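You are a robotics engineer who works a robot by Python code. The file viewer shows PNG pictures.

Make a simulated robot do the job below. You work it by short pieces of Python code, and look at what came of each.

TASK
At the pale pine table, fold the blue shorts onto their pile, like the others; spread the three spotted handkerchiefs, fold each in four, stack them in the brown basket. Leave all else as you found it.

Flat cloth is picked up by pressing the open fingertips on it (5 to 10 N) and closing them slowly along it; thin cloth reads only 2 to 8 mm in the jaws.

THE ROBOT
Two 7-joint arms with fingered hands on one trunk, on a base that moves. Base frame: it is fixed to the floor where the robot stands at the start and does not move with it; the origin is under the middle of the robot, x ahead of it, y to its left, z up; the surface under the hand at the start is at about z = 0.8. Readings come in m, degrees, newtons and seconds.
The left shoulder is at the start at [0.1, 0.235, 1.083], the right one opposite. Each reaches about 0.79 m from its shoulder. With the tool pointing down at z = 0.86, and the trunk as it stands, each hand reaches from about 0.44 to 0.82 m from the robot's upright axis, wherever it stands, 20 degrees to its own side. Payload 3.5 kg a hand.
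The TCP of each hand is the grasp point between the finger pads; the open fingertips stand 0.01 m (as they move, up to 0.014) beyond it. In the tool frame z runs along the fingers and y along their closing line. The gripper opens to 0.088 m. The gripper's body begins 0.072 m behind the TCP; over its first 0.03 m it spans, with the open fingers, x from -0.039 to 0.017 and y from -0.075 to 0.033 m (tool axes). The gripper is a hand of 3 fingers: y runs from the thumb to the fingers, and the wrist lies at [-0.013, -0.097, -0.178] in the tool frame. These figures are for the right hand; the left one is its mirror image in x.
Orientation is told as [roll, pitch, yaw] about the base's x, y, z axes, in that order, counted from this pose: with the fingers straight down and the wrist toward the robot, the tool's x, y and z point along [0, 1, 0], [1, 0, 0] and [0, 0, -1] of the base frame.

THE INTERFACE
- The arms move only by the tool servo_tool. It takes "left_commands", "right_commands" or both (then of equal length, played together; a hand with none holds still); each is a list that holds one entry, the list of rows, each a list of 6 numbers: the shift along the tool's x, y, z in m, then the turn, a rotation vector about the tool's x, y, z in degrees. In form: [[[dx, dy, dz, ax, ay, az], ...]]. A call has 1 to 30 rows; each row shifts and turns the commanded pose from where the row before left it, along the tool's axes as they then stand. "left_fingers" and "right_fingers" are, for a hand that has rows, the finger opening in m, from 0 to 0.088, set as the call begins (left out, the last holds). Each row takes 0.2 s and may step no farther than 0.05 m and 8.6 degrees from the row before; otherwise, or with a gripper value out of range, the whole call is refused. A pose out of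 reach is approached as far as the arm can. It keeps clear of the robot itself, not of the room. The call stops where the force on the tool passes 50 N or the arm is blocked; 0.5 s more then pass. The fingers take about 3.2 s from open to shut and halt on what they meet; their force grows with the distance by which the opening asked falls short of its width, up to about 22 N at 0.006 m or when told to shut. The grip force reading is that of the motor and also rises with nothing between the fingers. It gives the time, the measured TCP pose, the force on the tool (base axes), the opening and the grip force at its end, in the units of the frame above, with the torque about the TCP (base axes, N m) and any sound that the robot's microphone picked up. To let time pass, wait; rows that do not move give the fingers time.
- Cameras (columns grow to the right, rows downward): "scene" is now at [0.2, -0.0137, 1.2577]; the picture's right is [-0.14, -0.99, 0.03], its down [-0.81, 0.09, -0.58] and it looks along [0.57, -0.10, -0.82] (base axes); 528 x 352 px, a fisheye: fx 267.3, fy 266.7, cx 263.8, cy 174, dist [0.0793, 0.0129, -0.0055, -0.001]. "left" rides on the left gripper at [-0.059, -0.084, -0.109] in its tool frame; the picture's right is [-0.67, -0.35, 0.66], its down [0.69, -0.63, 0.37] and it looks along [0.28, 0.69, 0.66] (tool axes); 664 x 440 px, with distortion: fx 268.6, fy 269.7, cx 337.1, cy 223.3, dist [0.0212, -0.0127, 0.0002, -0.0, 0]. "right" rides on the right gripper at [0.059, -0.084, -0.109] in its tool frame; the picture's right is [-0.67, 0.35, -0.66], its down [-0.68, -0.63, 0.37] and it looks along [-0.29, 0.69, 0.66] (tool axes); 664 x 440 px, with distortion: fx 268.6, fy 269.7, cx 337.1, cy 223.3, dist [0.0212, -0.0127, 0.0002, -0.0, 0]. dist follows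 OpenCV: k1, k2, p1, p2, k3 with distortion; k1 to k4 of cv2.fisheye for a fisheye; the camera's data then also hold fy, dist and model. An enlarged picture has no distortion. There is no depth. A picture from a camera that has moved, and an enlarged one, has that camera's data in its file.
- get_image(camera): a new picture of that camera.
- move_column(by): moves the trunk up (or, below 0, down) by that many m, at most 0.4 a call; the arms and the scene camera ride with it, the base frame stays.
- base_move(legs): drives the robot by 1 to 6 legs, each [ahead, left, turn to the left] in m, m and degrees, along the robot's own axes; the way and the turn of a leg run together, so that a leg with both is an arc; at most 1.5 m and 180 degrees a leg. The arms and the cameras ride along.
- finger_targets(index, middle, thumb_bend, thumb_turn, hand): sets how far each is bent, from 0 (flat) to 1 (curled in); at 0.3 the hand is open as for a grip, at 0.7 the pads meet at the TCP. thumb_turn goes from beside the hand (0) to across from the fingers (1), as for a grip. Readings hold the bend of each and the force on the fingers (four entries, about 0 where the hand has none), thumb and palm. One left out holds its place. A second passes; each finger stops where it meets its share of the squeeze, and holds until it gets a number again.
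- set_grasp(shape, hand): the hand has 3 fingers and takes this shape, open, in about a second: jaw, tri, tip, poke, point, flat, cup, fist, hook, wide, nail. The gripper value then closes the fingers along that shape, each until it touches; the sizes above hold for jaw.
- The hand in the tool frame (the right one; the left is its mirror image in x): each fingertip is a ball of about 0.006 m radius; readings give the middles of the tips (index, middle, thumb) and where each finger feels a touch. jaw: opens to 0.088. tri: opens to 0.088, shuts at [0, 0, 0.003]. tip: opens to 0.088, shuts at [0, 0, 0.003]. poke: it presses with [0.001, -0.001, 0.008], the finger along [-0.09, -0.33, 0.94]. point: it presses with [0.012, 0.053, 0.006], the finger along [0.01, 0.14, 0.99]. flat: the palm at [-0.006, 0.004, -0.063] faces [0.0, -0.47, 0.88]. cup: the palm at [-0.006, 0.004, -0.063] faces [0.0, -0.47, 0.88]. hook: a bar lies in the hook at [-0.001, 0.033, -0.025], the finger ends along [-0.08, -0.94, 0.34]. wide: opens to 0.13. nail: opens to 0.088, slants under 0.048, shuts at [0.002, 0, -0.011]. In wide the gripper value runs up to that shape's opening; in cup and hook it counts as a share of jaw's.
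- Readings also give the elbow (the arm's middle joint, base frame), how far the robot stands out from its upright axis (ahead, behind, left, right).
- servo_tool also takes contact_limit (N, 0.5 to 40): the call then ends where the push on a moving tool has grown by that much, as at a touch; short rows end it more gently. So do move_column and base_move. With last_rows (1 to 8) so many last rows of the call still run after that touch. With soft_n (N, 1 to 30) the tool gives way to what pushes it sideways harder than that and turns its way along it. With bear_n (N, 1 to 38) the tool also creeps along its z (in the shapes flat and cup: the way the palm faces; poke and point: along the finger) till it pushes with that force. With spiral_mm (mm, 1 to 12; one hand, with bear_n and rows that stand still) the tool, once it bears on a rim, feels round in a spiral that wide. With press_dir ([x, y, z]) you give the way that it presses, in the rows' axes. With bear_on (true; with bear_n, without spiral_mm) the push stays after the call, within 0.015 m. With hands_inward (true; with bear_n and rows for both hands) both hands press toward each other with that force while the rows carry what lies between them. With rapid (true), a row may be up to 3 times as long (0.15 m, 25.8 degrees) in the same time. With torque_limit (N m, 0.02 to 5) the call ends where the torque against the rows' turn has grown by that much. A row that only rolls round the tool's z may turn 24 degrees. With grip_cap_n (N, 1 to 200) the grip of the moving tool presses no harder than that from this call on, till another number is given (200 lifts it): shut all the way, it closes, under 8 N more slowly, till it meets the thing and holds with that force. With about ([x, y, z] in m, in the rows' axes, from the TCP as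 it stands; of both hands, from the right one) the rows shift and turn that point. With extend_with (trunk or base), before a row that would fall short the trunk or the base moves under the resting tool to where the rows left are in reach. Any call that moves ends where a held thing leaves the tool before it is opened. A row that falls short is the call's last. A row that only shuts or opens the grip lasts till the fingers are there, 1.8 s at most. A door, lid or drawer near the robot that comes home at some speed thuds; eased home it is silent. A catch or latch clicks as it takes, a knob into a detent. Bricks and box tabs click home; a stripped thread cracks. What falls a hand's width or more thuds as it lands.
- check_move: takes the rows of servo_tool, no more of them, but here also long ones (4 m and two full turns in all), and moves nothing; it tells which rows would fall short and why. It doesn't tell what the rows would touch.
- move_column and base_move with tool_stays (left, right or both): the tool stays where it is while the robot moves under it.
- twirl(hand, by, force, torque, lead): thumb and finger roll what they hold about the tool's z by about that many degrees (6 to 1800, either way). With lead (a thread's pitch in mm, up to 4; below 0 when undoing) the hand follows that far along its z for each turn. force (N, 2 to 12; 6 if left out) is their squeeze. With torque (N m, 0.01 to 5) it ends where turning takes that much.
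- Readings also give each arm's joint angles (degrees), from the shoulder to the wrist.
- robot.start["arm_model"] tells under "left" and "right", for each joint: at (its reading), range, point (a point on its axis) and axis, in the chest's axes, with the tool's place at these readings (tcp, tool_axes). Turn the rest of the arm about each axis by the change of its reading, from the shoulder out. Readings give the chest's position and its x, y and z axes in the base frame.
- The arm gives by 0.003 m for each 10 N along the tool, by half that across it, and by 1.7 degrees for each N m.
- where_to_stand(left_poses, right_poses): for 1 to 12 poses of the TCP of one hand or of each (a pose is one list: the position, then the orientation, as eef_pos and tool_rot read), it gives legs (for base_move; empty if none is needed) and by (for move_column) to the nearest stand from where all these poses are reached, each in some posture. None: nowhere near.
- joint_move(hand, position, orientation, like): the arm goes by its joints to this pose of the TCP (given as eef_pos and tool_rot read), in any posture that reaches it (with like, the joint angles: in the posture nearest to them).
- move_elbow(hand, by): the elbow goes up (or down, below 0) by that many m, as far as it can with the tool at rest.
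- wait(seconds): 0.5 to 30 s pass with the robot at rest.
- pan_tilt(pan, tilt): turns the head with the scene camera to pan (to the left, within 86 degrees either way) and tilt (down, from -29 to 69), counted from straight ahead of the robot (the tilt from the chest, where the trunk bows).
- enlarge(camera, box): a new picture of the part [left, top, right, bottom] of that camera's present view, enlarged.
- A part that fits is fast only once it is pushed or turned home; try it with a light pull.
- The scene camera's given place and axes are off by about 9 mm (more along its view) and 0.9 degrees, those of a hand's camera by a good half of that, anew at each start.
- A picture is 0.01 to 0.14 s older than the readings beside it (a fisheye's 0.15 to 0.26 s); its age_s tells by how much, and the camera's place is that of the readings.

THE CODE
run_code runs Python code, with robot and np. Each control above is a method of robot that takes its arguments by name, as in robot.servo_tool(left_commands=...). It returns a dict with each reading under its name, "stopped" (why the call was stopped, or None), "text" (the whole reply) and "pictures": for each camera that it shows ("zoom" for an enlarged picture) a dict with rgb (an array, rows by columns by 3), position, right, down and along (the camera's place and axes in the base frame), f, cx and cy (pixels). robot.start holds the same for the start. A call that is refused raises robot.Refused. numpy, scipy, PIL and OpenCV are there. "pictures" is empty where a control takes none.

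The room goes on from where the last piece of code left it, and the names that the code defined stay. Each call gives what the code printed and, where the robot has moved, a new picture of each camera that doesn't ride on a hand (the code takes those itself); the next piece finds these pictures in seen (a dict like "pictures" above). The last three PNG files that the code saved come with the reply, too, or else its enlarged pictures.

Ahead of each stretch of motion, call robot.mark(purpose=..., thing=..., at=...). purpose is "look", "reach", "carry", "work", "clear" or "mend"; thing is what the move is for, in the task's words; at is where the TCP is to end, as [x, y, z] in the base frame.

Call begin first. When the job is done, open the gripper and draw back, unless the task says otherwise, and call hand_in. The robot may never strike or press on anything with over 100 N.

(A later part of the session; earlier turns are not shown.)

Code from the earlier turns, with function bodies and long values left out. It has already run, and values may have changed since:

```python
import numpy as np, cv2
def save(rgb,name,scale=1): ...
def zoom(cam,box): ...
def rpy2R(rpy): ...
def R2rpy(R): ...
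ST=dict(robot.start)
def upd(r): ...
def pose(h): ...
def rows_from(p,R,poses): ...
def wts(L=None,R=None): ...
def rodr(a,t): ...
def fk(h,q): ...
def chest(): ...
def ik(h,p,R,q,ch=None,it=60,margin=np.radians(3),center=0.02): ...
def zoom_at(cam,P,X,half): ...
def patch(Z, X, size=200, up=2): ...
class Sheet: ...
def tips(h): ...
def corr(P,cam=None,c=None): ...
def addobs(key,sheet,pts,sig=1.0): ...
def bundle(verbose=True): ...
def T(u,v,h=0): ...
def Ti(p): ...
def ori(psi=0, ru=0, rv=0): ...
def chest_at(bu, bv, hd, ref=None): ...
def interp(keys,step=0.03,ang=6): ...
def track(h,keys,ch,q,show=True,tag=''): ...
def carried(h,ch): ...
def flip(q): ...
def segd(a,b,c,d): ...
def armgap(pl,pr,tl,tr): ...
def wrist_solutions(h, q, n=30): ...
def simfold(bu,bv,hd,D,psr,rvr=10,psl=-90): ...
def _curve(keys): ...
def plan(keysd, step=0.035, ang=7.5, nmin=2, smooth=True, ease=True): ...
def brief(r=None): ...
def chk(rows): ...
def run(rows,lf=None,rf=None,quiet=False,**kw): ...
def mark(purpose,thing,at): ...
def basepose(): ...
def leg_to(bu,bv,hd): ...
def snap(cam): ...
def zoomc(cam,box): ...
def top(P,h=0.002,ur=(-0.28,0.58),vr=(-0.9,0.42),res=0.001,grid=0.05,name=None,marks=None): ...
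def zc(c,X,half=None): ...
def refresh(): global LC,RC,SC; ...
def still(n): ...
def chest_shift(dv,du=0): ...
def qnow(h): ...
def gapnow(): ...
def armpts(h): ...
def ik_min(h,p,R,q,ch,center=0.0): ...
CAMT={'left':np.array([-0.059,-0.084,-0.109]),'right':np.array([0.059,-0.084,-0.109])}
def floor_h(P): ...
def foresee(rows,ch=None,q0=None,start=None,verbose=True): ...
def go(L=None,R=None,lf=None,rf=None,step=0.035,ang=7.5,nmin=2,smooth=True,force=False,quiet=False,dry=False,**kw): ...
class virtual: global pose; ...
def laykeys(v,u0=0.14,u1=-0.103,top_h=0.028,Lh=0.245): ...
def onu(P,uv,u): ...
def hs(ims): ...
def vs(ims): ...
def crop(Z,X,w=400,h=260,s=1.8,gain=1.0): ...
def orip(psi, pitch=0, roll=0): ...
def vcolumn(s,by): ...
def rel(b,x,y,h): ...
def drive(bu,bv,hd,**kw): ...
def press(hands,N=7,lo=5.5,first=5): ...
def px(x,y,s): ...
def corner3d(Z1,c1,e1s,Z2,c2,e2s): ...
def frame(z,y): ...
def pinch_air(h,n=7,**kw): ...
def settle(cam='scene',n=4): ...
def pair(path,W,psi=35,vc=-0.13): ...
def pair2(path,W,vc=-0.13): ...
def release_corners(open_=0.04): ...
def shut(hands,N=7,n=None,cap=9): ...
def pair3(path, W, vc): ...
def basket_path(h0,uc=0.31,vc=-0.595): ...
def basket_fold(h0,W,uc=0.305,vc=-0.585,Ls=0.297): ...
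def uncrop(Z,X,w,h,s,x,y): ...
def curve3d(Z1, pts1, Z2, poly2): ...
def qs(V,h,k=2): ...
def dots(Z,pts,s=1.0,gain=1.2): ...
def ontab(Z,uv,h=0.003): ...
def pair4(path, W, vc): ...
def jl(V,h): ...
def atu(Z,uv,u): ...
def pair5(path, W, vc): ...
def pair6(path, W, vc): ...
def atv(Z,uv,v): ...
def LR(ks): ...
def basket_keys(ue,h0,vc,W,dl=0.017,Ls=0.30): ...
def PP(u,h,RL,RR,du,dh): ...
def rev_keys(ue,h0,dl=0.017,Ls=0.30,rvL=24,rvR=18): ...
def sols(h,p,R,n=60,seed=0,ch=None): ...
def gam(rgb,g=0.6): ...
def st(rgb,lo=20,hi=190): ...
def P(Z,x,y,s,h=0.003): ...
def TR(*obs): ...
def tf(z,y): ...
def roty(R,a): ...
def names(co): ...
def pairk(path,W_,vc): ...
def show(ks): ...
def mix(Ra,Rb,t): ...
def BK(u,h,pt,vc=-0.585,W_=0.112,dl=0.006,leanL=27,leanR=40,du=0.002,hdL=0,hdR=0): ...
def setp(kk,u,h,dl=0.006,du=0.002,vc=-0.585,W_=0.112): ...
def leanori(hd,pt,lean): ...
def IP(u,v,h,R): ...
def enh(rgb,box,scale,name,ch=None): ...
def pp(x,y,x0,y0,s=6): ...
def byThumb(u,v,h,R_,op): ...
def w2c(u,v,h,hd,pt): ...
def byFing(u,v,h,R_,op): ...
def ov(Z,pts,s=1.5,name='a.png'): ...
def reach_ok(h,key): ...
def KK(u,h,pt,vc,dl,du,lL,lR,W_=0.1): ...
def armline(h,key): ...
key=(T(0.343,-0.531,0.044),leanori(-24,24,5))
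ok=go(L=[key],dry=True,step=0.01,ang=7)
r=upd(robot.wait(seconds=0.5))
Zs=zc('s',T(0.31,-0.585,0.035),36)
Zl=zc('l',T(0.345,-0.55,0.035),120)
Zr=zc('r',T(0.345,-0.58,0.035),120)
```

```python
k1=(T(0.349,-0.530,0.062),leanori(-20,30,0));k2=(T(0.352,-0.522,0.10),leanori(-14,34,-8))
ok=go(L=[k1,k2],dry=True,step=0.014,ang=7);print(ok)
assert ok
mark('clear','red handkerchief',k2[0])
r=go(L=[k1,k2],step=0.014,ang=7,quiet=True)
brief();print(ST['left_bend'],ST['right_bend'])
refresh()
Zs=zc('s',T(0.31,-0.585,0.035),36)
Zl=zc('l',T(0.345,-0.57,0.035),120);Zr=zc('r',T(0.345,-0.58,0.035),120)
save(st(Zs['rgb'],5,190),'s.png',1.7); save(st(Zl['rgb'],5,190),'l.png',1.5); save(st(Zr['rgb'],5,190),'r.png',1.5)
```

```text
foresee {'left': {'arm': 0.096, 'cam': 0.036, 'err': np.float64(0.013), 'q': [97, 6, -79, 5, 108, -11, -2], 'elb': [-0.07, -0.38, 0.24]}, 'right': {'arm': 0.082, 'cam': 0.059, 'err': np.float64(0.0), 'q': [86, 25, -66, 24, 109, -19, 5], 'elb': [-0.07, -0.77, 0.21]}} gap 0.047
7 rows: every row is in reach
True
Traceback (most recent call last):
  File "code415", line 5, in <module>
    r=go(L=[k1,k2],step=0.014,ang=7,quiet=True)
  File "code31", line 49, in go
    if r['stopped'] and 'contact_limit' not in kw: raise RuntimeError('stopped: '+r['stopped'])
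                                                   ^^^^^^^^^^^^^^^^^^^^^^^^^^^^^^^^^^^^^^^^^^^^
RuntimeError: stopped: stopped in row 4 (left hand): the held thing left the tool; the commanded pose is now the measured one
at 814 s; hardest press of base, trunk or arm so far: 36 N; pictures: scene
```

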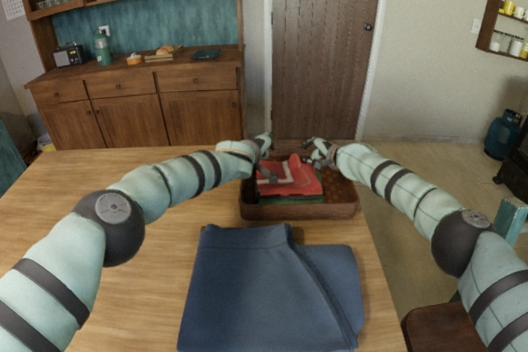

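```python
brief();print(ST['left_bend'],ST['right_bend'])
print([Ti(t) for t in tips('left')]);print([Ti(t) for t in tips('right')])
refresh()
Zs=zc('s',T(0.31,-0.585,0.035),36)
Zl=zc('l',T(0.345,-0.57,0.035),120);Zr=zc('r',T(0.345,-0.58,0.035),120)
save(st(Zs['rgb'],5,190),'s.png',1.7); save(st(Zl['rgb'],5,190),'l.png',1.5); save(st(Zr['rgb'],5,190),'r.png',1.5)
```

```text
l uvh [ 0.3483 -0.5295  0.0634] rpy [ -0.3 -29.6 -19.8] F [-0.3, 0.3, -1.3] open 0.0113 grip 0.1 ff [0.0, 0.0, 0.0, 0.1, 0.0, 0.0] q [ 101   16 -107   31   52  -14   78]
r uvh [ 0.3594 -0.6345  0.0456] rpy [ 25.8 -22.2  -0. ] F [0.1, 1.3, 0.2] open 0.027 grip 0.0 ff [0.0, 0.1, 0.0, 0.0, 0.0, 0.1] q [ 87  28 -73  30 105 -16  15]
t 814.2 base [0.0645, -0.5186, -7.6] chest [0.1082, -0.5259, 1.077]
[0.4, 0.3, 0.8, 1.0] [0.31, 0.3, 0.83, 1.0]
[array([ 0.3776, -0.5441,  0.075 ]), array([ 0.3934, -0.5361,  0.0854]), array([ 0.354 , -0.533 ,  0.0702])]
[array([ 0.4039, -0.6285,  0.0627]), array([ 0.408 , -0.641 ,  0.0582]), array([ 0.3637, -0.6343,  0.0499])]
at 814 s; hardest press of base, trunk or arm so far: 36 N; pictures: s.png, l.png, r.png
```

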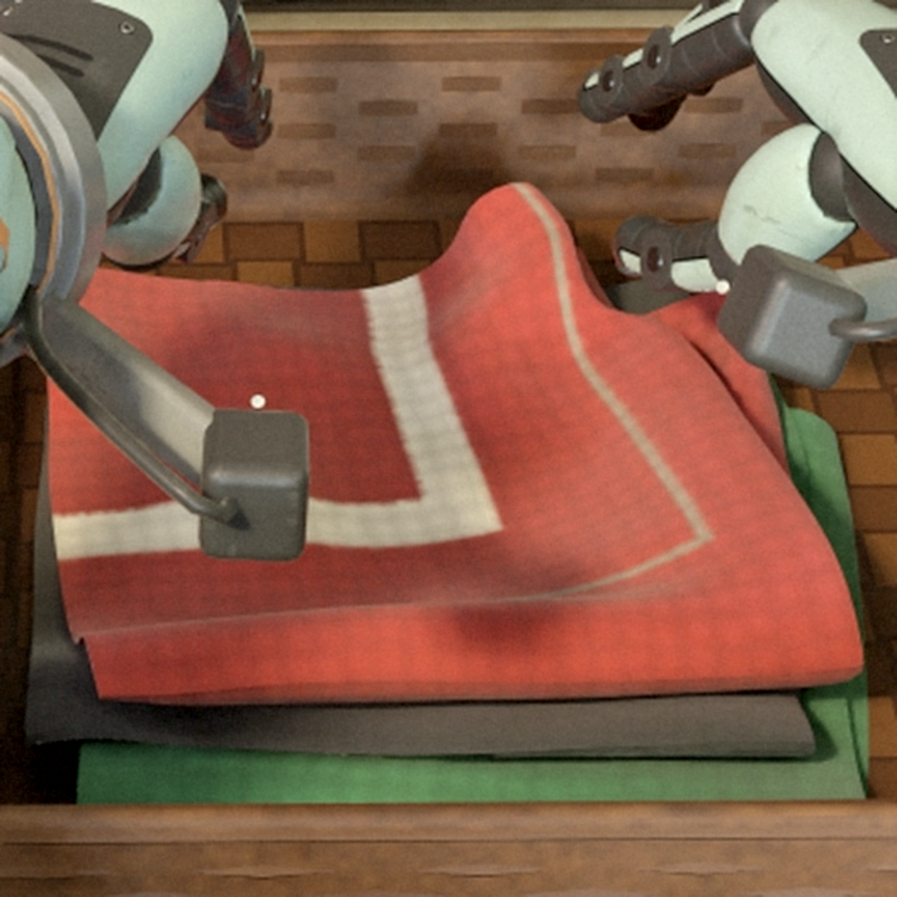

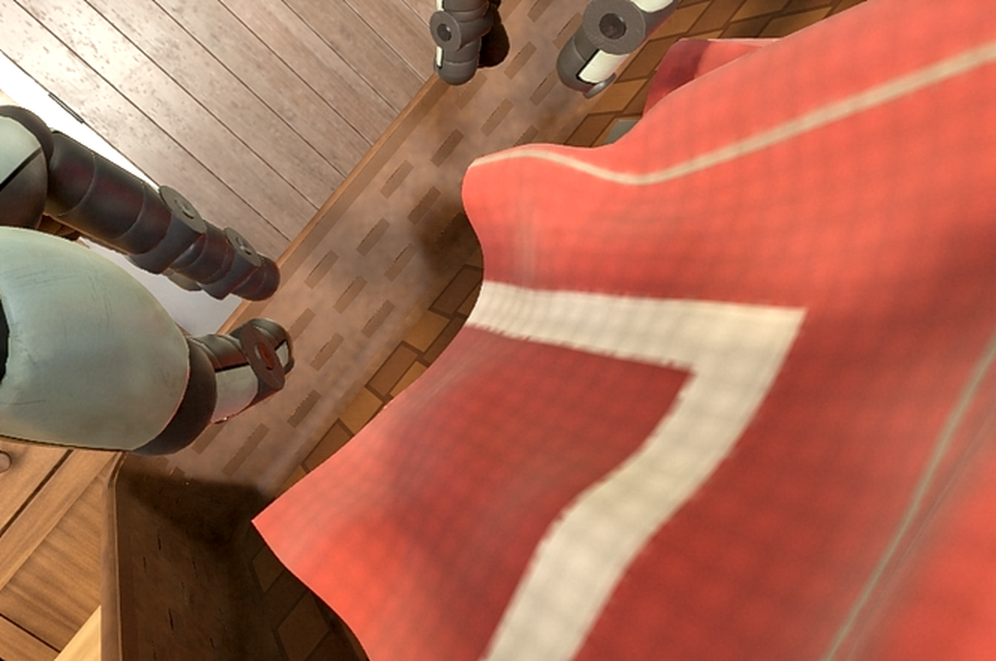

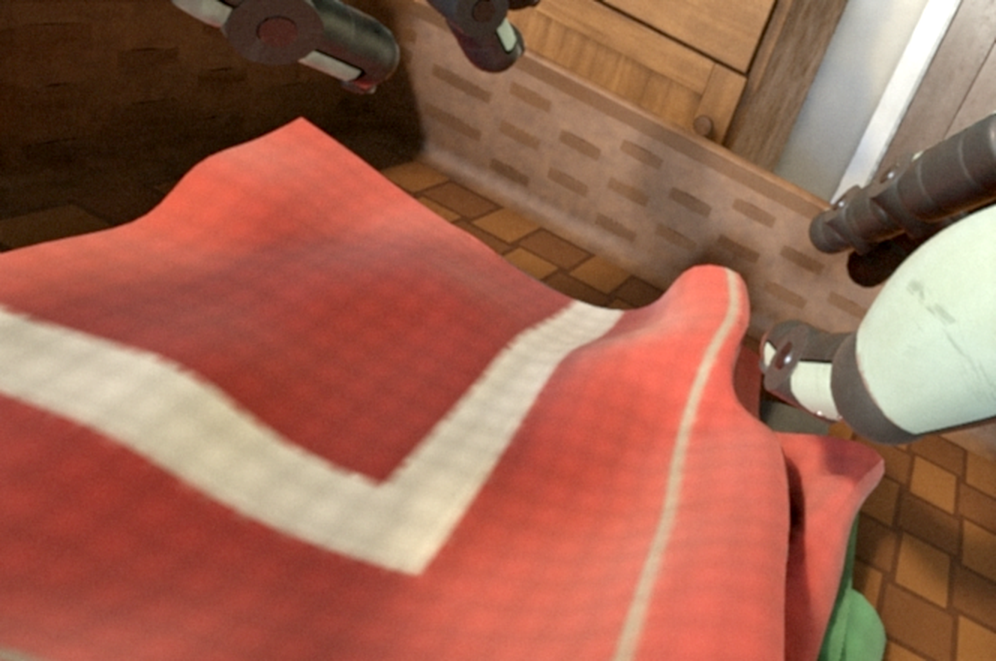

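```python
print('left corner',TR((Zl,px(253,521,1.5)),(Zr,px(302,118,1.5))))
print('band top L',TR((Zl,px(466,324,1.5)),(Zr,px(573,301,1.5)),(Zs,px(361,290,1.7))))
print('band top R',TR((Zl,px(485,282,1.5)),(Zr,px(622,311,1.5)),(Zs,px(420,277,1.7))))
print('band corner',TR((Zl,px(805,310,1.5)),(Zr,px(421,574,1.5)),(Zs,px(503,529,1.7))))
print('thin top',TR((Zl,px(472,166,1.5)),(Zr,px(730,269,1.5)),(Zs,px(518,184,1.7))))
print('bottom R corner',TR((Zl,px(680,40,1.5)),(Zr,px(882,462,1.5))))
Zs2=zc('s',T(0.375,-0.62,0.04),14);Zr2=zc('r',T(0.375,-0.622,0.04),50)
save(st(Zs2['rgb'],5,190),'s.png',1.5); save(st(Zr2['rgb'],5,190),'r.png',1.5)
top(Zs,0.028,(0.2,0.44),(-0.72,-0.46),0.0004,name='t.png')
```

```text
left corner (array([ 0.3867, -0.4959,  0.0318]), [[-1.0, -0.7], [-0.4, 1.2]])
band top L (array([ 0.395 , -0.5739,  0.015 ]), [[-0.9, 0.9], [-1.3, 1.4], [1.7, -1.6]])
band top R (array([ 0.3956, -0.5872,  0.0185]), [[-0.3, -0.4], [-1.5, 2.3], [0.1, -2.1]])
band corner (array([ 0.3043, -0.5988,  0.0178]), [[-2.3, 1.9], [-2.4, 5.8], [0.8, -3.0]])
thin top (array([ 0.3969, -0.609 ,  0.0439]), [[-0.8, -0.8], [-1.5, 2.1], [0.2, -1.3]])
bottom R corner (array([ 0.3735, -0.6632,  0.0305]), [[0.2, 0.0], [0.0, -0.2]])
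at 814 s; hardest press of base, trunk or arm so far: 36 N; pictures: s.png, r.png, t.png
```

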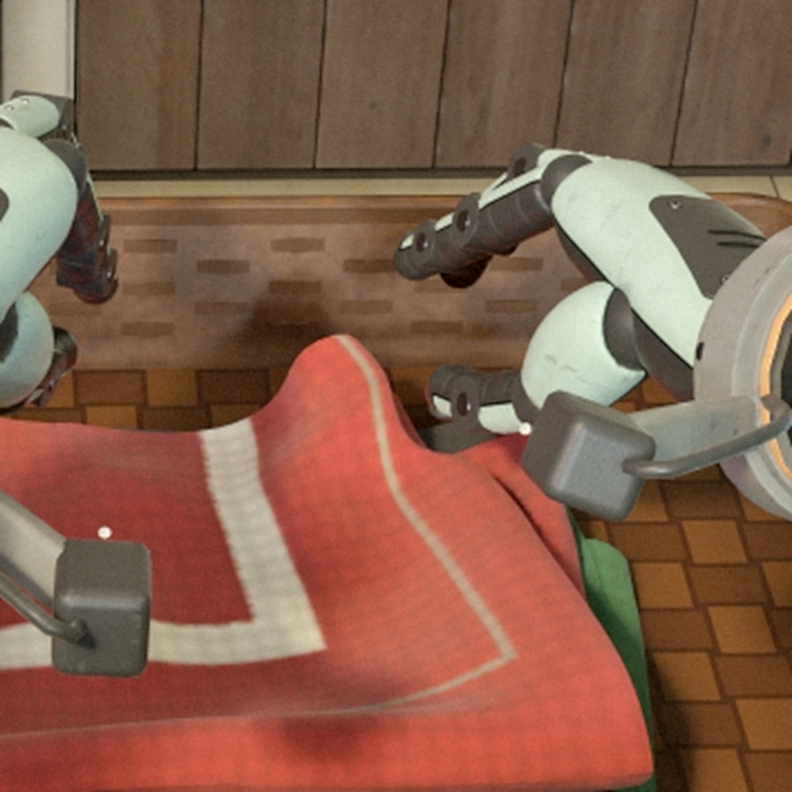

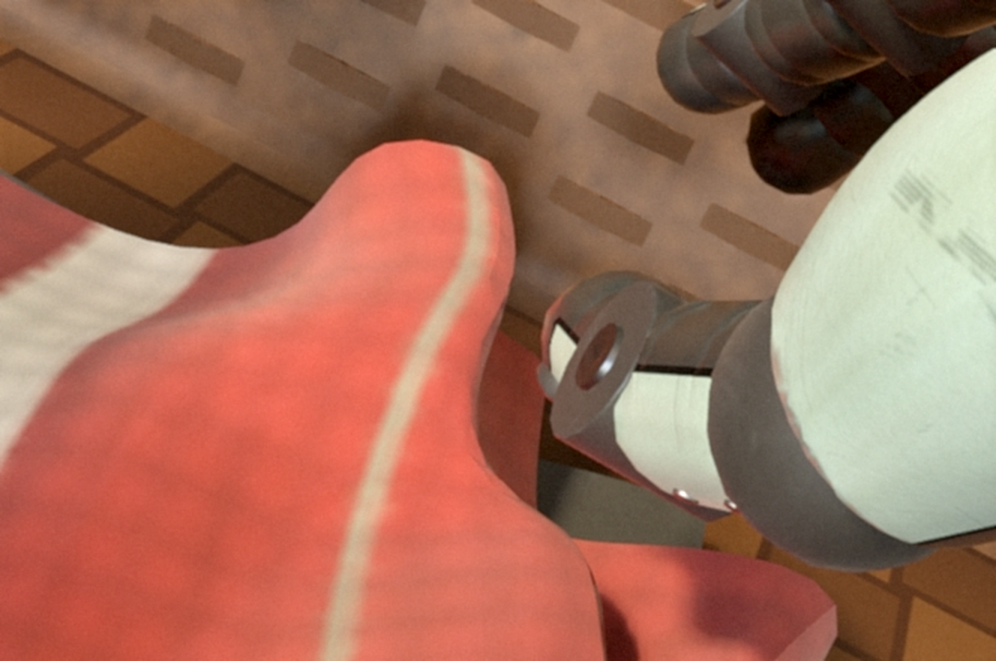

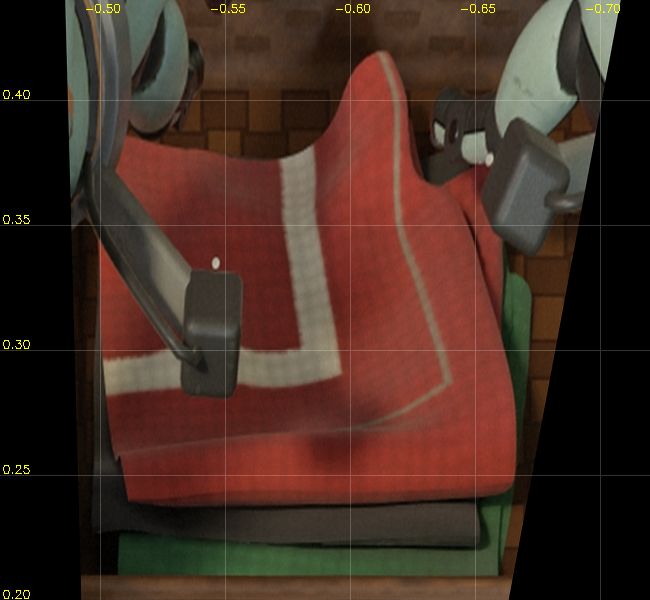

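```python
Lk=[(T(0.335,-0.522,0.10),leanori(-16,28,-6)),(T(0.22,-0.43,0.20),leanori(-8,18,-10))]
Rk_=[(T(0.357,-0.648,0.064),leanori(0,22,26)),(T(0.345,-0.680,0.078),leanori(4,20,28))]
ok=go(L=Lk,R=Rk_,dry=True,step=0.03,ang=7);print(ok)
assert ok
mark('clear','red handkerchief',Lk[-1][0])
r=go(L=Lk,R=Rk_,lf=0.07,step=0.03,ang=7,quiet=True)
brief()
refresh()
Zs=zc('s',T(0.32,-0.585,0.03),34)
Zl=zc('l',T(0.33,-0.585,0.03),90);Zr=zc('r',T(0.372,-0.62,0.03),55)
save(st(Zs['rgb'],5,190),'s.png',1.7); save(st(Zl['rgb'],5,190),'l.png',1.5); save(st(Zr['rgb'],5,190),'r.png',1.5)
```

```text
foresee {'left': {'arm': 0.106, 'cam': 0.053, 'err': np.float64(0.0), 'q': [122, 57, -106, 93, 70, -42, 94], 'elb': [-0.1, -0.16, 0.41]}, 'right': {'arm': 0.085, 'cam': 0.061, 'err': np.float64(0.0), 'q': [84, 36, -60, 35, 117, -30, 1], 'elb': [-0.07, -0.83, 0.22]}} gap 0.050
11 rows: every row is in reach
True
l uvh [ 0.2165 -0.4289  0.2002] rpy [-10.  -18.2  -8. ] F [0.7, -0.3, 0.3] open 0.0717 grip 0.1 ff [0.0, 0.0, 0.1, 0.0, 0.0, 0.0] q [ 122   58 -105   95   69  -43   95]
r uvh [ 0.3433 -0.6799  0.0781] rpy [ 28.1 -19.9   3.7] F [1.1, 2.2, -0.3] open 0.027 grip 0.1 ff [0.0, 0.0, 0.0, 0.0, 0.0, 0.0] q [ 84  39 -63  40 114 -28   7]
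t 816.9 base [0.0645, -0.5186, -7.6] chest [0.1081, -0.5255, 1.0761]
at 817 s; hardest press of base, trunk or arm so far: 36 N; pictures: scene, s.png, l.png, r.png
```

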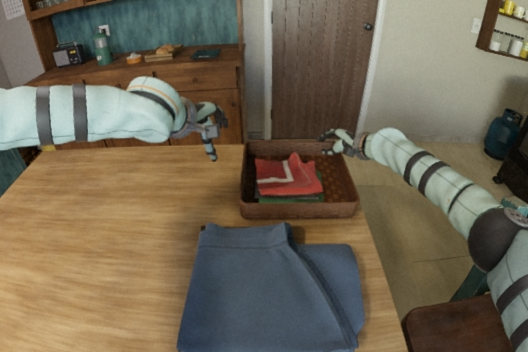

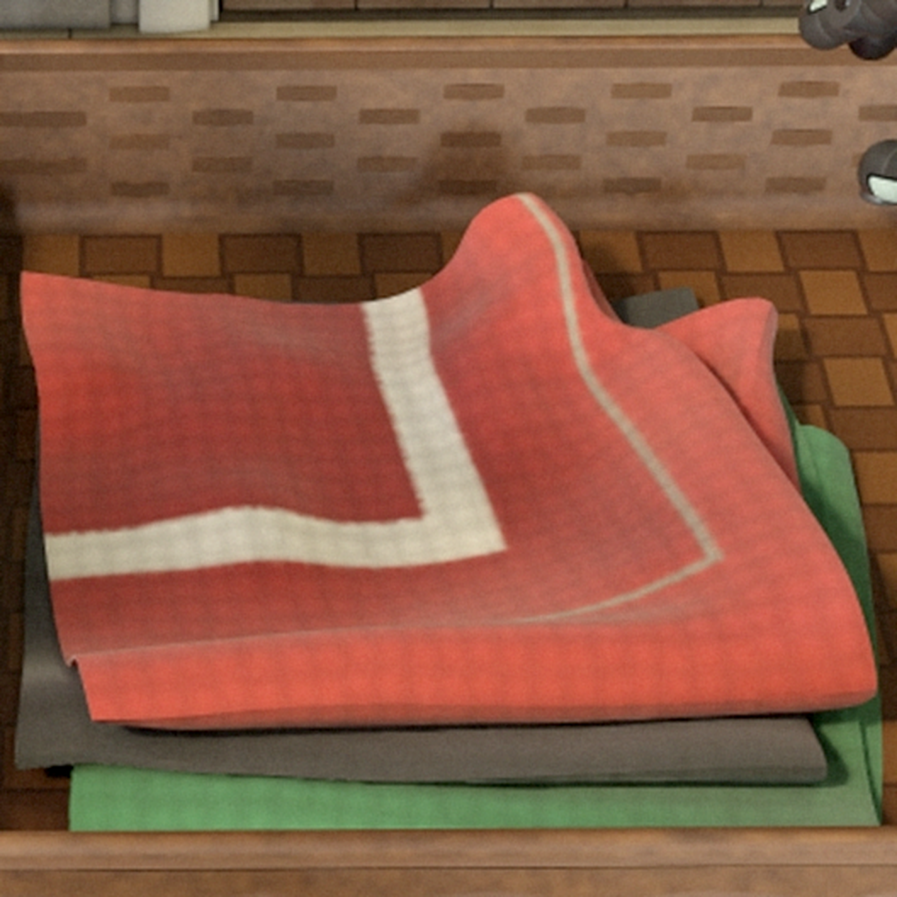

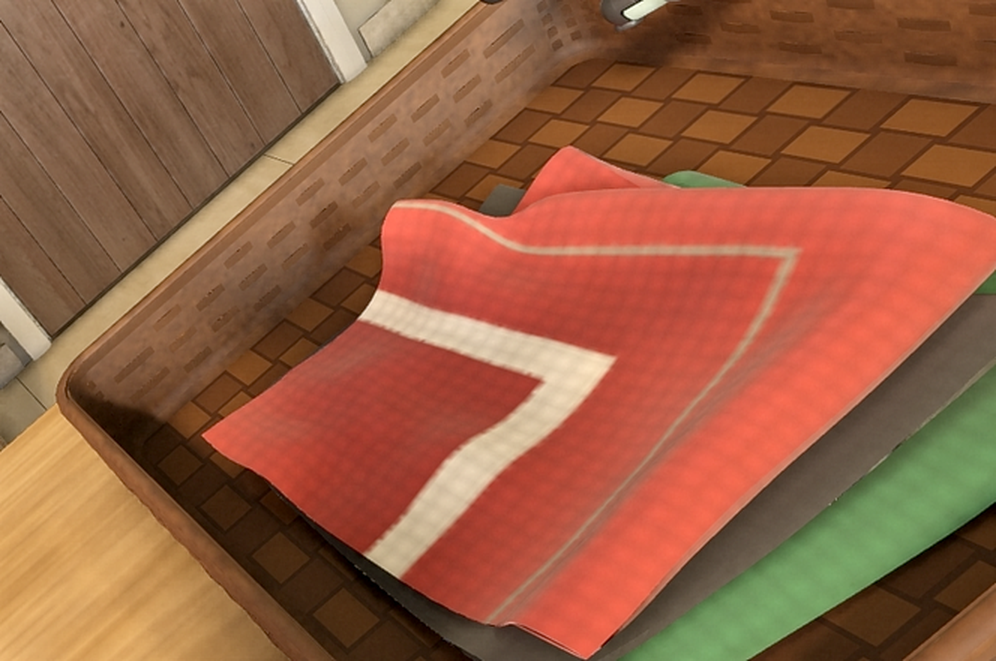

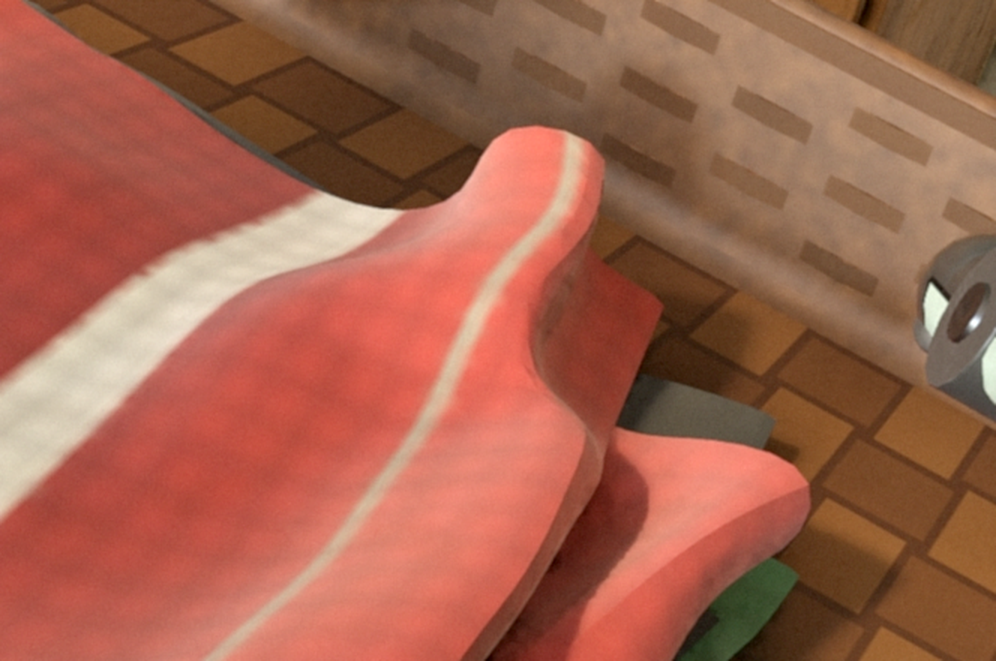

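```python
A=[px(x,y,1.5) for x,y in ((660,305),(645,350),(628,392),(612,430))]
print('vs old right view',curve3d(Zr,A,Zr2,[px(x,y,1.5) for x,y in ((541,330),(540,400),(539,460),(537,520))]))
print('vs scene',curve3d(Zr,A,Zs,[px(x,y,1.7) for x,y in ((575,240),(590,272),(603,297),(620,322))]))
print('gray corner',TR((Zr,px(773,420,1.5)),(Zs,px(694,290,1.7))))
print('arch',TR((Zr,px(572,135,1.5)),(Zs,px(523,195,1.7)),(Zl,px(393,205,1.5))))
for h in (0.016,0.02,0.024): print(h,[P(Zr,x,y,1.5,h).tolist() for x,y in ((660,305),(590,250),(612,430),(560,350),(600,350))])
for ln in (15,25,32):
  for pt in (15,22):
    best=None
    for u in (0.372,0.376,0.38,0.384,0.388,0.392):
        R_=leanori(0,pt,ln);key=IP(u,-0.625,0.024,R_)
        key=key if isinstance(key,tuple) else (key,R_)
        if chk(plan({'right':[key]},0.03,7))[0]: best=u;kb=key
        else: break
    print(ln,pt,best,armline('right',kb) if best else '')
```

```text
vs old right view [(array([ 0.4099, -0.6257,  0.0169]), 0.2), (array([ 0.4007, -0.629 ,  0.0155]), 0.7), (array([ 0.3909, -0.6321,  0.0154]), 0.2), (array([ 0.3831, -0.6345,  0.015 ]), 11.6)]
vs scene [(array([ 0.4083, -0.6263,  0.018 ]), 0.1), (array([ 0.4007, -0.629 ,  0.0155]), 0.4), (array([ 0.3924, -0.6316,  0.0142]), 0.1), (array([ 0.386 , -0.6334,  0.0124]), 6.7)]
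gray corner (array([ 0.3988, -0.6512,  0.0161]), [[-1.3, 3.3], [-0.3, -1.9]])
arch (array([ 0.3994, -0.6093,  0.0426]), [[-1.3, 2.9], [-0.7, -1.0], [0.0, -0.6]])
0.016 [[0.411, -0.6253, 0.016], [0.4147, -0.6104, 0.016], [0.382, -0.6349, 0.016], [0.391, -0.6206, 0.016], [0.3952, -0.6246, 0.016]]
0.02 [[0.4058, -0.6272, 0.02], [0.4094, -0.6127, 0.02], [0.3776, -0.6365, 0.02], [0.3864, -0.6225, 0.02], [0.3904, -0.6265, 0.02]]
0.024 [[0.4006, -0.629, 0.024], [0.404, -0.6149, 0.024], [0.3731, -0.6381, 0.024], [0.3817, -0.6245, 0.024], [0.3856, -0.6283, 0.024]]
15 15 0.392 {'err': 0.0001, 'elb': [-0.062, -0.769, 0.226], 'wr': [0.203, -0.695, 0.145], 'body': [0.284, -0.665, 0.102], 'cam': [0.228, -0.608, 0.102]}
15 22 0.392 {'err': 0.0001, 'elb': [-0.066, -0.784, 0.218], 'wr': [0.19, -0.695, 0.121], 'body': [0.275, -0.665, 0.089], 'cam': [0.22, -0.608, 0.082]}
25 15 0.392 {'err': 0.0001, 'elb': [-0.068, -0.766, 0.202], 'wr': [0.207, -0.723, 0.131], 'body': [0.286, -0.683, 0.094], 'cam': [0.228, -0.629, 0.103]}
25 22 0.392 {'err': 0.0001, 'elb': [-0.073, -0.783, 0.19], 'wr': [0.195, -0.723, 0.108], 'body': [0.279, -0.683, 0.081], 'cam': [0.219, -0.629, 0.083]}
32 15 0.392 {'err': 0.0025, 'elb': [-0.069, -0.744, 0.198], 'wr': [0.207, -0.74, 0.119], 'body': [0.288, -0.694, 0.087], 'cam': [0.228, -0.643, 0.102]}
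32 22 0.392 {'err': 0.0002, 'elb': [-0.073, -0.745, 0.185], 'wr': [0.2, -0.741, 0.096], 'body': [0.281, -0.694, 0.073], 'cam': [0.22, -0.643, 0.081]}
at 817 s; hardest press of base, trunk or arm so far: 36 N; pictures: scene
```

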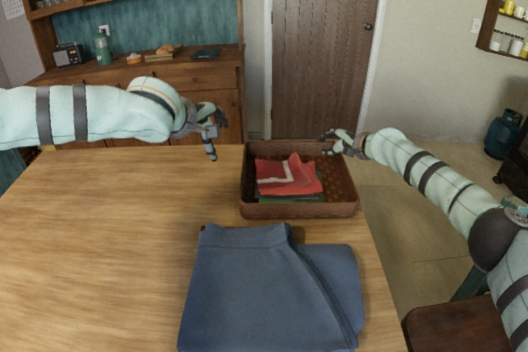

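```python
print('thin corner',TR((Zs,px(718,556,1.7)),(Zl,px(796,252,1.5))))
print('band corner',TR((Zs,px(507,548,1.7)),(Zl,px(617,358,1.5))))
print('band left end far',TR((Zs,px(46,535,1.7)),(Zl,px(364,555,1.5))))
print('crease left near',TR((Zs,px(91,718,1.7)),(Zl,px(588,656,1.5))))
print('crease left top',TR((Zs,px(78,656,1.7)),(Zl,px(517,624,1.5))))
print('left corner',TR((Zs,px(21,271,1.7)),(Zl,px(203,434,1.5))))
Zl2=zc('l',T(0.31,-0.50,0.02),70);Zs2=zc('s',T(0.32,-0.50,0.025),22);Zr2b=zc('r',T(0.31,-0.62,0.025),130)
save(st(Zl2['rgb'],3,150),'l.png',1.5);save(st(Zs2['rgb'],3,150),'s.png',1.5);save(st(Zr2b['rgb'],5,190),'r.png',1.5)
```

```text
thin corner (array([ 0.2744, -0.6366,  0.0398]), [[-0.4, 0.7], [-0.2, -0.6]])
band corner (array([ 0.3025, -0.5983,  0.0184]), [[-0.3, 0.5], [-0.1, -0.4]])
band left end far (array([ 0.3083, -0.501 ,  0.0182]), [[-0.1, 0.1], [0.0, -0.1]])
crease left near (array([ 0.2287, -0.5115,  0.0404]), [[1.1, -0.8], [-0.2, 1.3]])
crease left top (array([ 0.2466, -0.5083,  0.0394]), [[-0.7, 0.6], [0.1, -0.8]])
left corner (array([ 0.38  , -0.4949,  0.0359]), [[0.2, -0.3], [0.0, 0.3]])
at 817 s; hardest press of base, trunk or arm so far: 36 N; pictures: l.png, s.png, r.png
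```

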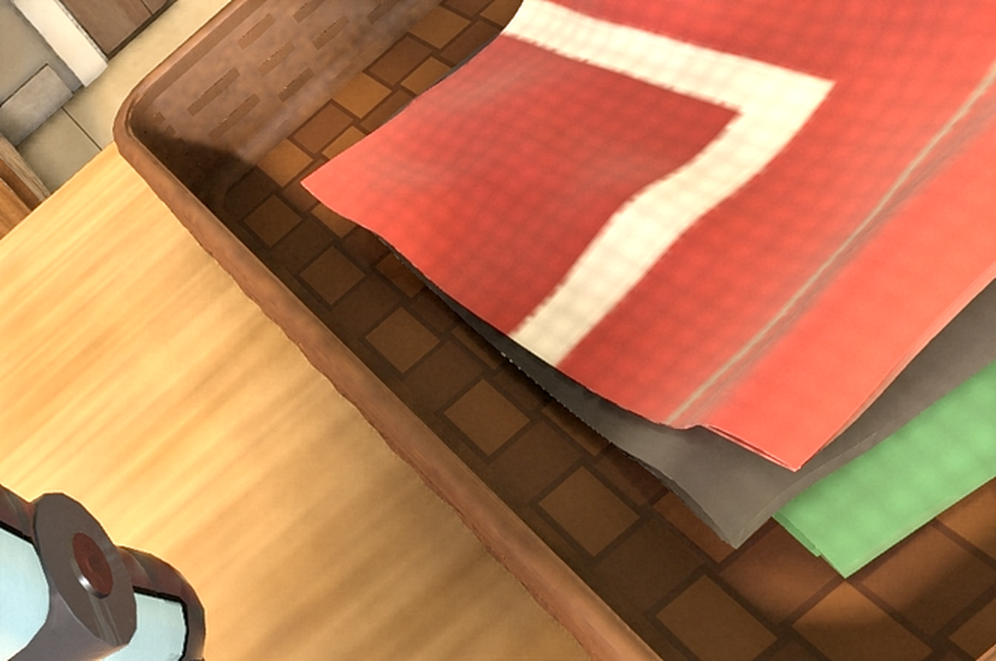

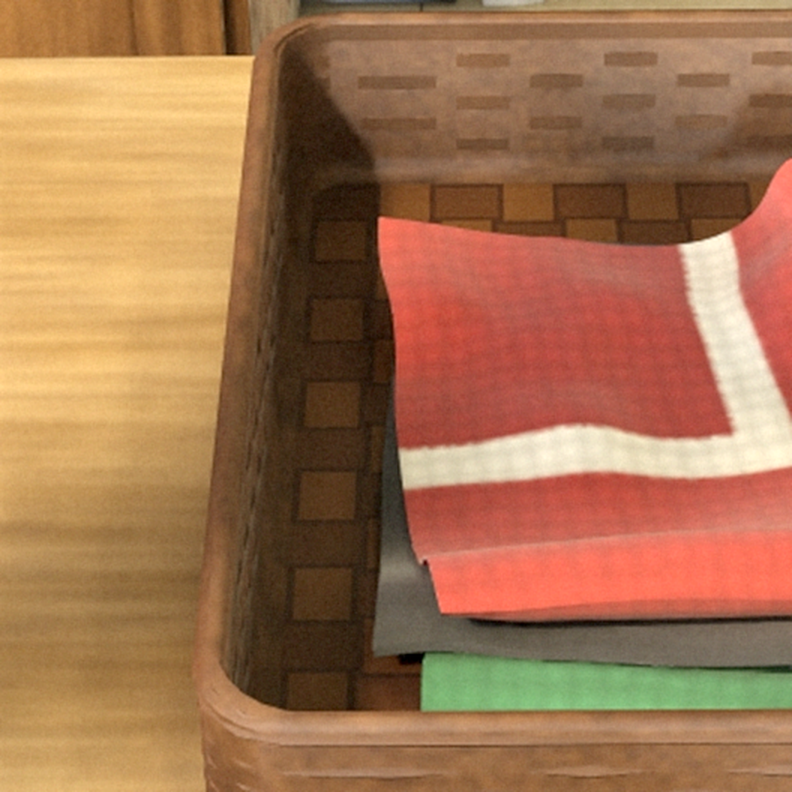

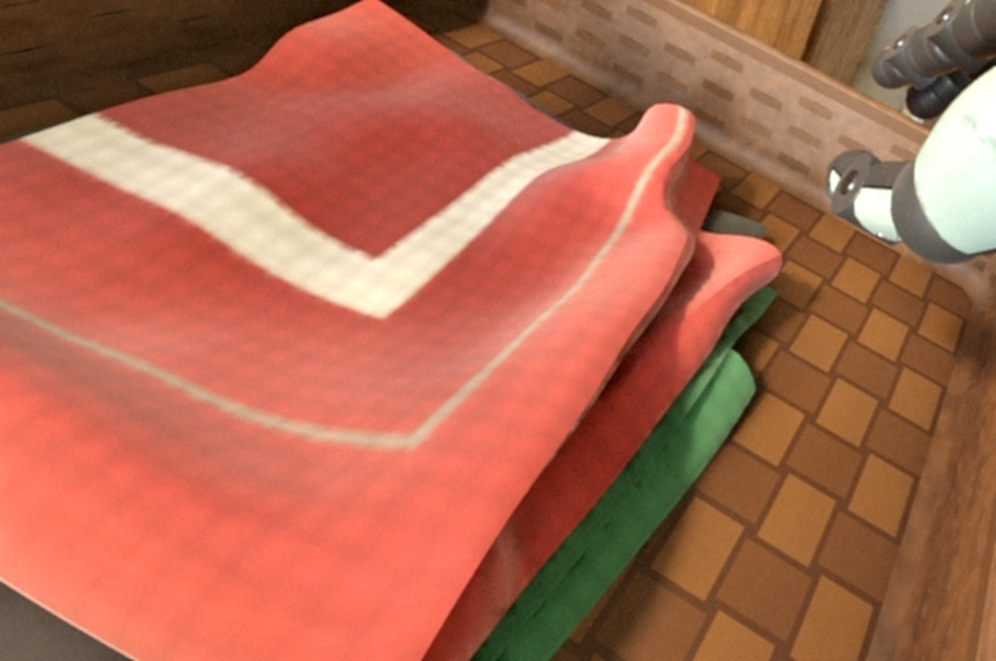

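```python
key=(T(0.11,-0.21,0.205),leanori(-22,14,-4))
cam=Ti(key[0]+key[1]@CAMT['left']);print('cam',cam,np.degrees(np.arctan2(cam[2]-0.034,cam[1]+0.496)))
ok=go(L=[key],dry=True,step=0.035,ang=7);print(ok)
assert ok
mark('clear','red handkerchief',key[0])
r=go(L=[key],step=0.035,ang=7,quiet=True)
brief()
refresh()
Zl2=zc('l',T(0.335,-0.505,0.025),42);Zl3=zc('l',T(0.365,-0.505,0.025),20)
save(st(Zl2['rgb'],3,170),'l.png',1.5);save(st(Zl3['rgb'],2,120),'l2.png',1.5)
```

```text
cam [-0.0101 -0.2168  0.2942] 42.97610608140544
foresee {'left': {'arm': 0.275, 'cam': 0.226, 'err': np.float64(0.0), 'q': [126, 99, -113, 110, 108, -34, 24], 'elb': [-0.26, -0.01, 0.39]}, 'right': {'arm': 0.117, 'cam': 0.096, 'err': np.float64(0.0), 'q': [84, 37, -61, 36, 115, -29, 3], 'elb': [-0.07, -0.83, 0.22]}} gap 0.226
10 rows: every row is in reach
True
l uvh [ 0.1099 -0.2099  0.2052] rpy [ -4.2 -14.2 -21.8] F [0.5, 0.0, 0.6] open 0.0717 grip 0.1 ff [0.1, 0.1, 0.0, 0.1, 0.0, 0.1] q [ 123  100 -110  111  107  -34   25]
r uvh [ 0.3431 -0.679   0.0785] rpy [ 28.1 -19.9   3.7] F [1.3, 1.6, -0.1] open 0.027 grip 0.0 ff [0.1, 0.1, 0.0, 0.0, 0.0, 0.1] q [ 84  38 -62  39 114 -28   6]
t 819.8 base [0.0645, -0.5186, -7.6] chest [0.107, -0.5245, 1.0773]
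at 820 s; hardest press of base, trunk or arm so far: 36 N; pictures: scene, l.png, l2.png
```

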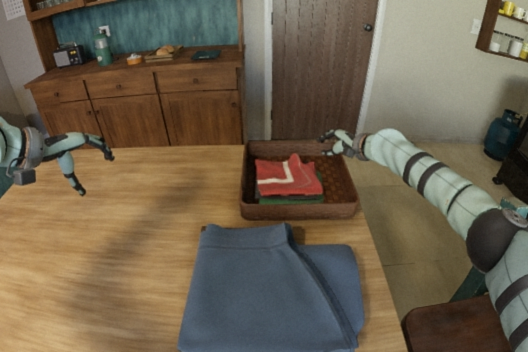

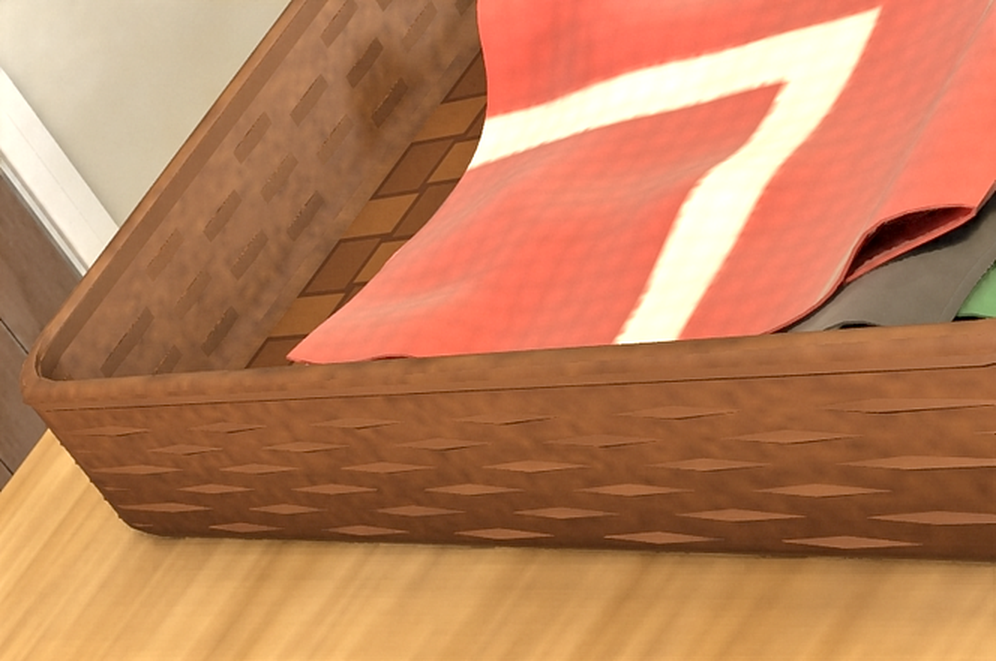

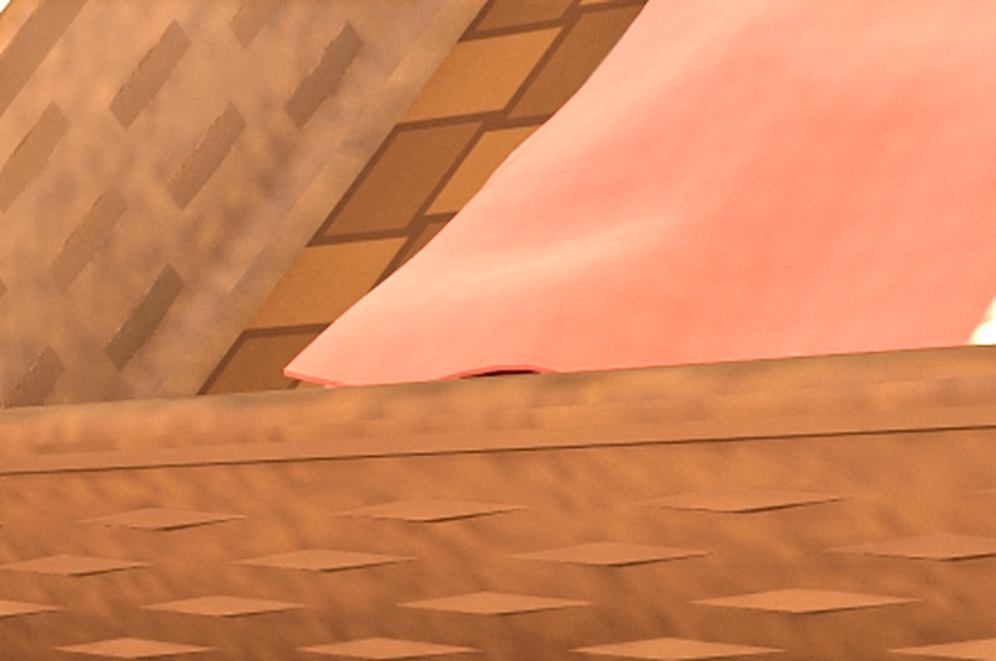

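```python
Zl4=zc('l',T(0.376,-0.496,0.034),9)
save(st(Zl4['rgb'],5,200),'l.png',1.5)
Zs2=zc('s',T(0.36,-0.498,0.03),10)
save(st(Zs2['rgb'],2,130),'s.png',1.5)
Zr3=zc('r',T(0.365,-0.50,0.03),35)
save(st(Zr3['rgb'],2,170),'r.png',1.5)
```

```text
at 820 s; hardest press of base, trunk or arm so far: 36 N; pictures: l.png, s.png, r.png
```

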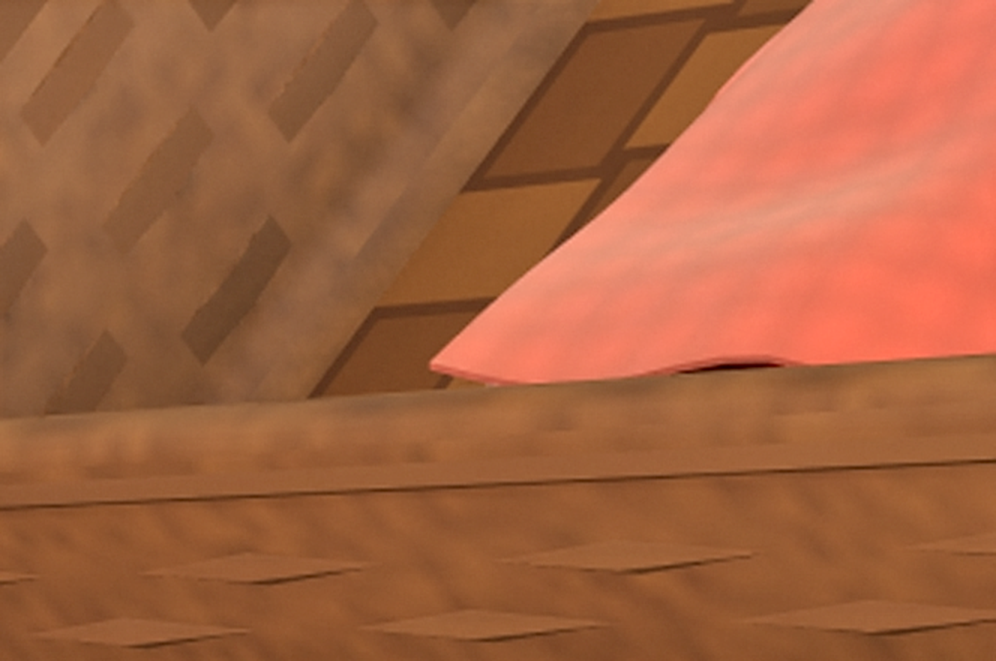

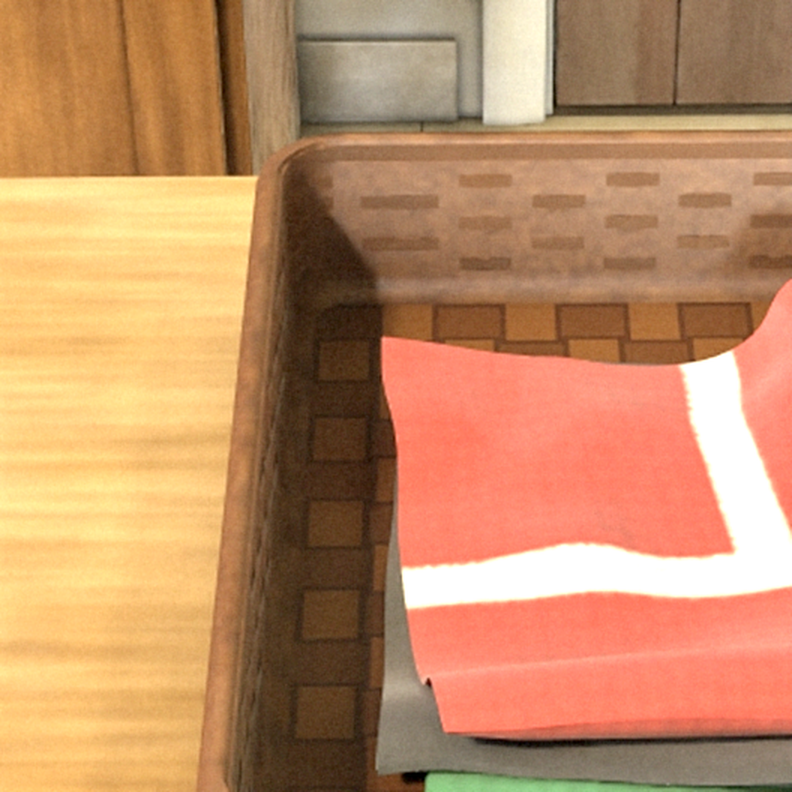

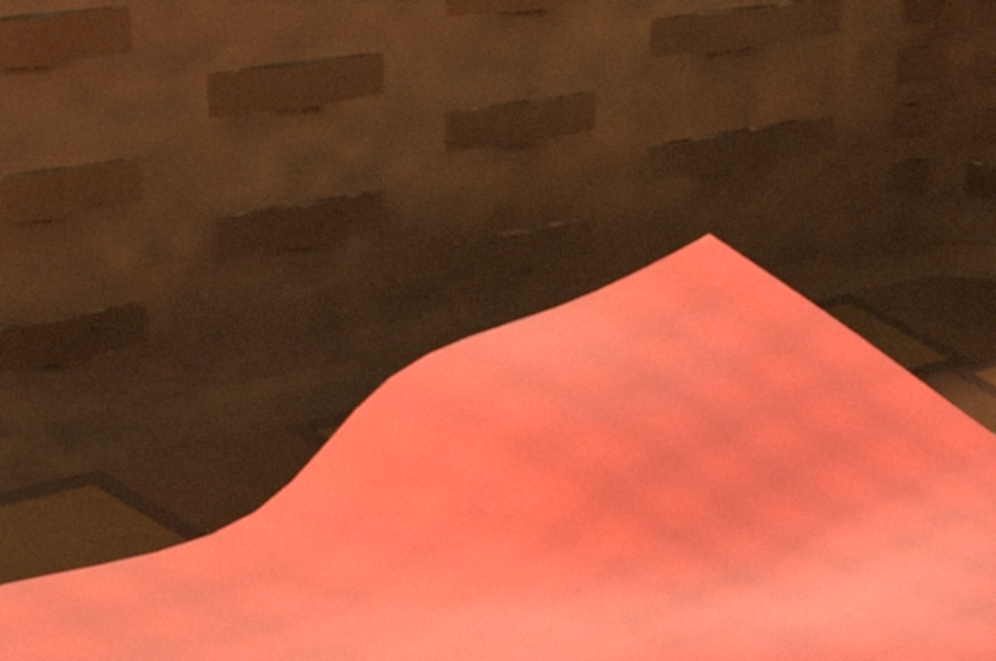

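```python
kl=(T(0.085,-0.245,0.28),leanori(-22,8,-4))
cam=Ti(kl[0]+kl[1]@CAMT['left']);print('cam',cam,np.degrees(np.arctan2(cam[2]-0.034,cam[1]+0.496)))
pl,Rl=pose('left')
Lk=[((pl+kl[0])/2,mix(Rl,kl[1],0.5)),kl]
Rk_=[(T(0.30,-0.70,0.15),leanori(4,18,22)),(T(0.10,-0.76,0.25),leanori(8,14,10))]
ok=go(L=Lk,R=Rk_,dry=True,step=0.035,ang=7);print(ok)
assert ok
mark('clear','red handkerchief',Rk_[-1][0])
r=go(L=Lk,R=Rk_,rf=0.07,step=0.035,ang=7,quiet=True)
brief()
refresh()
Zl2=zc('l',T(0.32,-0.52,0.025),45);Zl3=zc('l',T(0.36,-0.502,0.025),16)
save(st(Zl2['rgb'],3,190),'l.png',1.5);save(st(Zl3['rgb'],2,130),'l2.png',1.5)
Zr3=zc('r',T(0.32,-0.61,0.025),55);save(st(Zr3['rgb'],3,190),'r.png',1.5)
```

```text
cam [-0.0259 -0.2555  0.3801] 55.19949731759889
foresee {'left': {'arm': 0.356, 'cam': 0.298, 'err': np.float64(0.0), 'q': [135, 96, -106, 110, 119, -56, 36], 'elb': [-0.26, -0.02, 0.42]}, 'right': {'arm': 0.124, 'cam': 0.102, 'err': np.float64(0.0), 'q': [110, 94, -84, 117, 93, -53, 68], 'elb': [-0.25, -1.01, 0.39]}} gap 0.363
13 rows: every row is in reach
True
l uvh [ 0.0852 -0.246   0.2802] rpy [ -3.7  -7.8 -22.1] F [0.7, -0.6, 0.5] open 0.0717 grip 0.0 ff [0.1, 0.0, 0.1, 0.0, 0.0, 0.1] q [ 137   96 -108  110  119  -57   36]
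r uvh [ 0.099  -0.7612  0.25  ] rpy [  9.8 -14.3   8. ] F [0.1, 0.4, 1.1] open 0.0706 grip 0.0 ff [0.0, 0.1, 0.1, 0.0, 0.0, 0.0] q [110  94 -83 118  92 -54  68]
t 823.4 base [0.0645, -0.5186, -7.6] chest [0.1061, -0.5251, 1.0769]
at 823 s; hardest press of base, trunk or arm so far: 36 N; pictures: scene, l.png, l2.png, r.png
```

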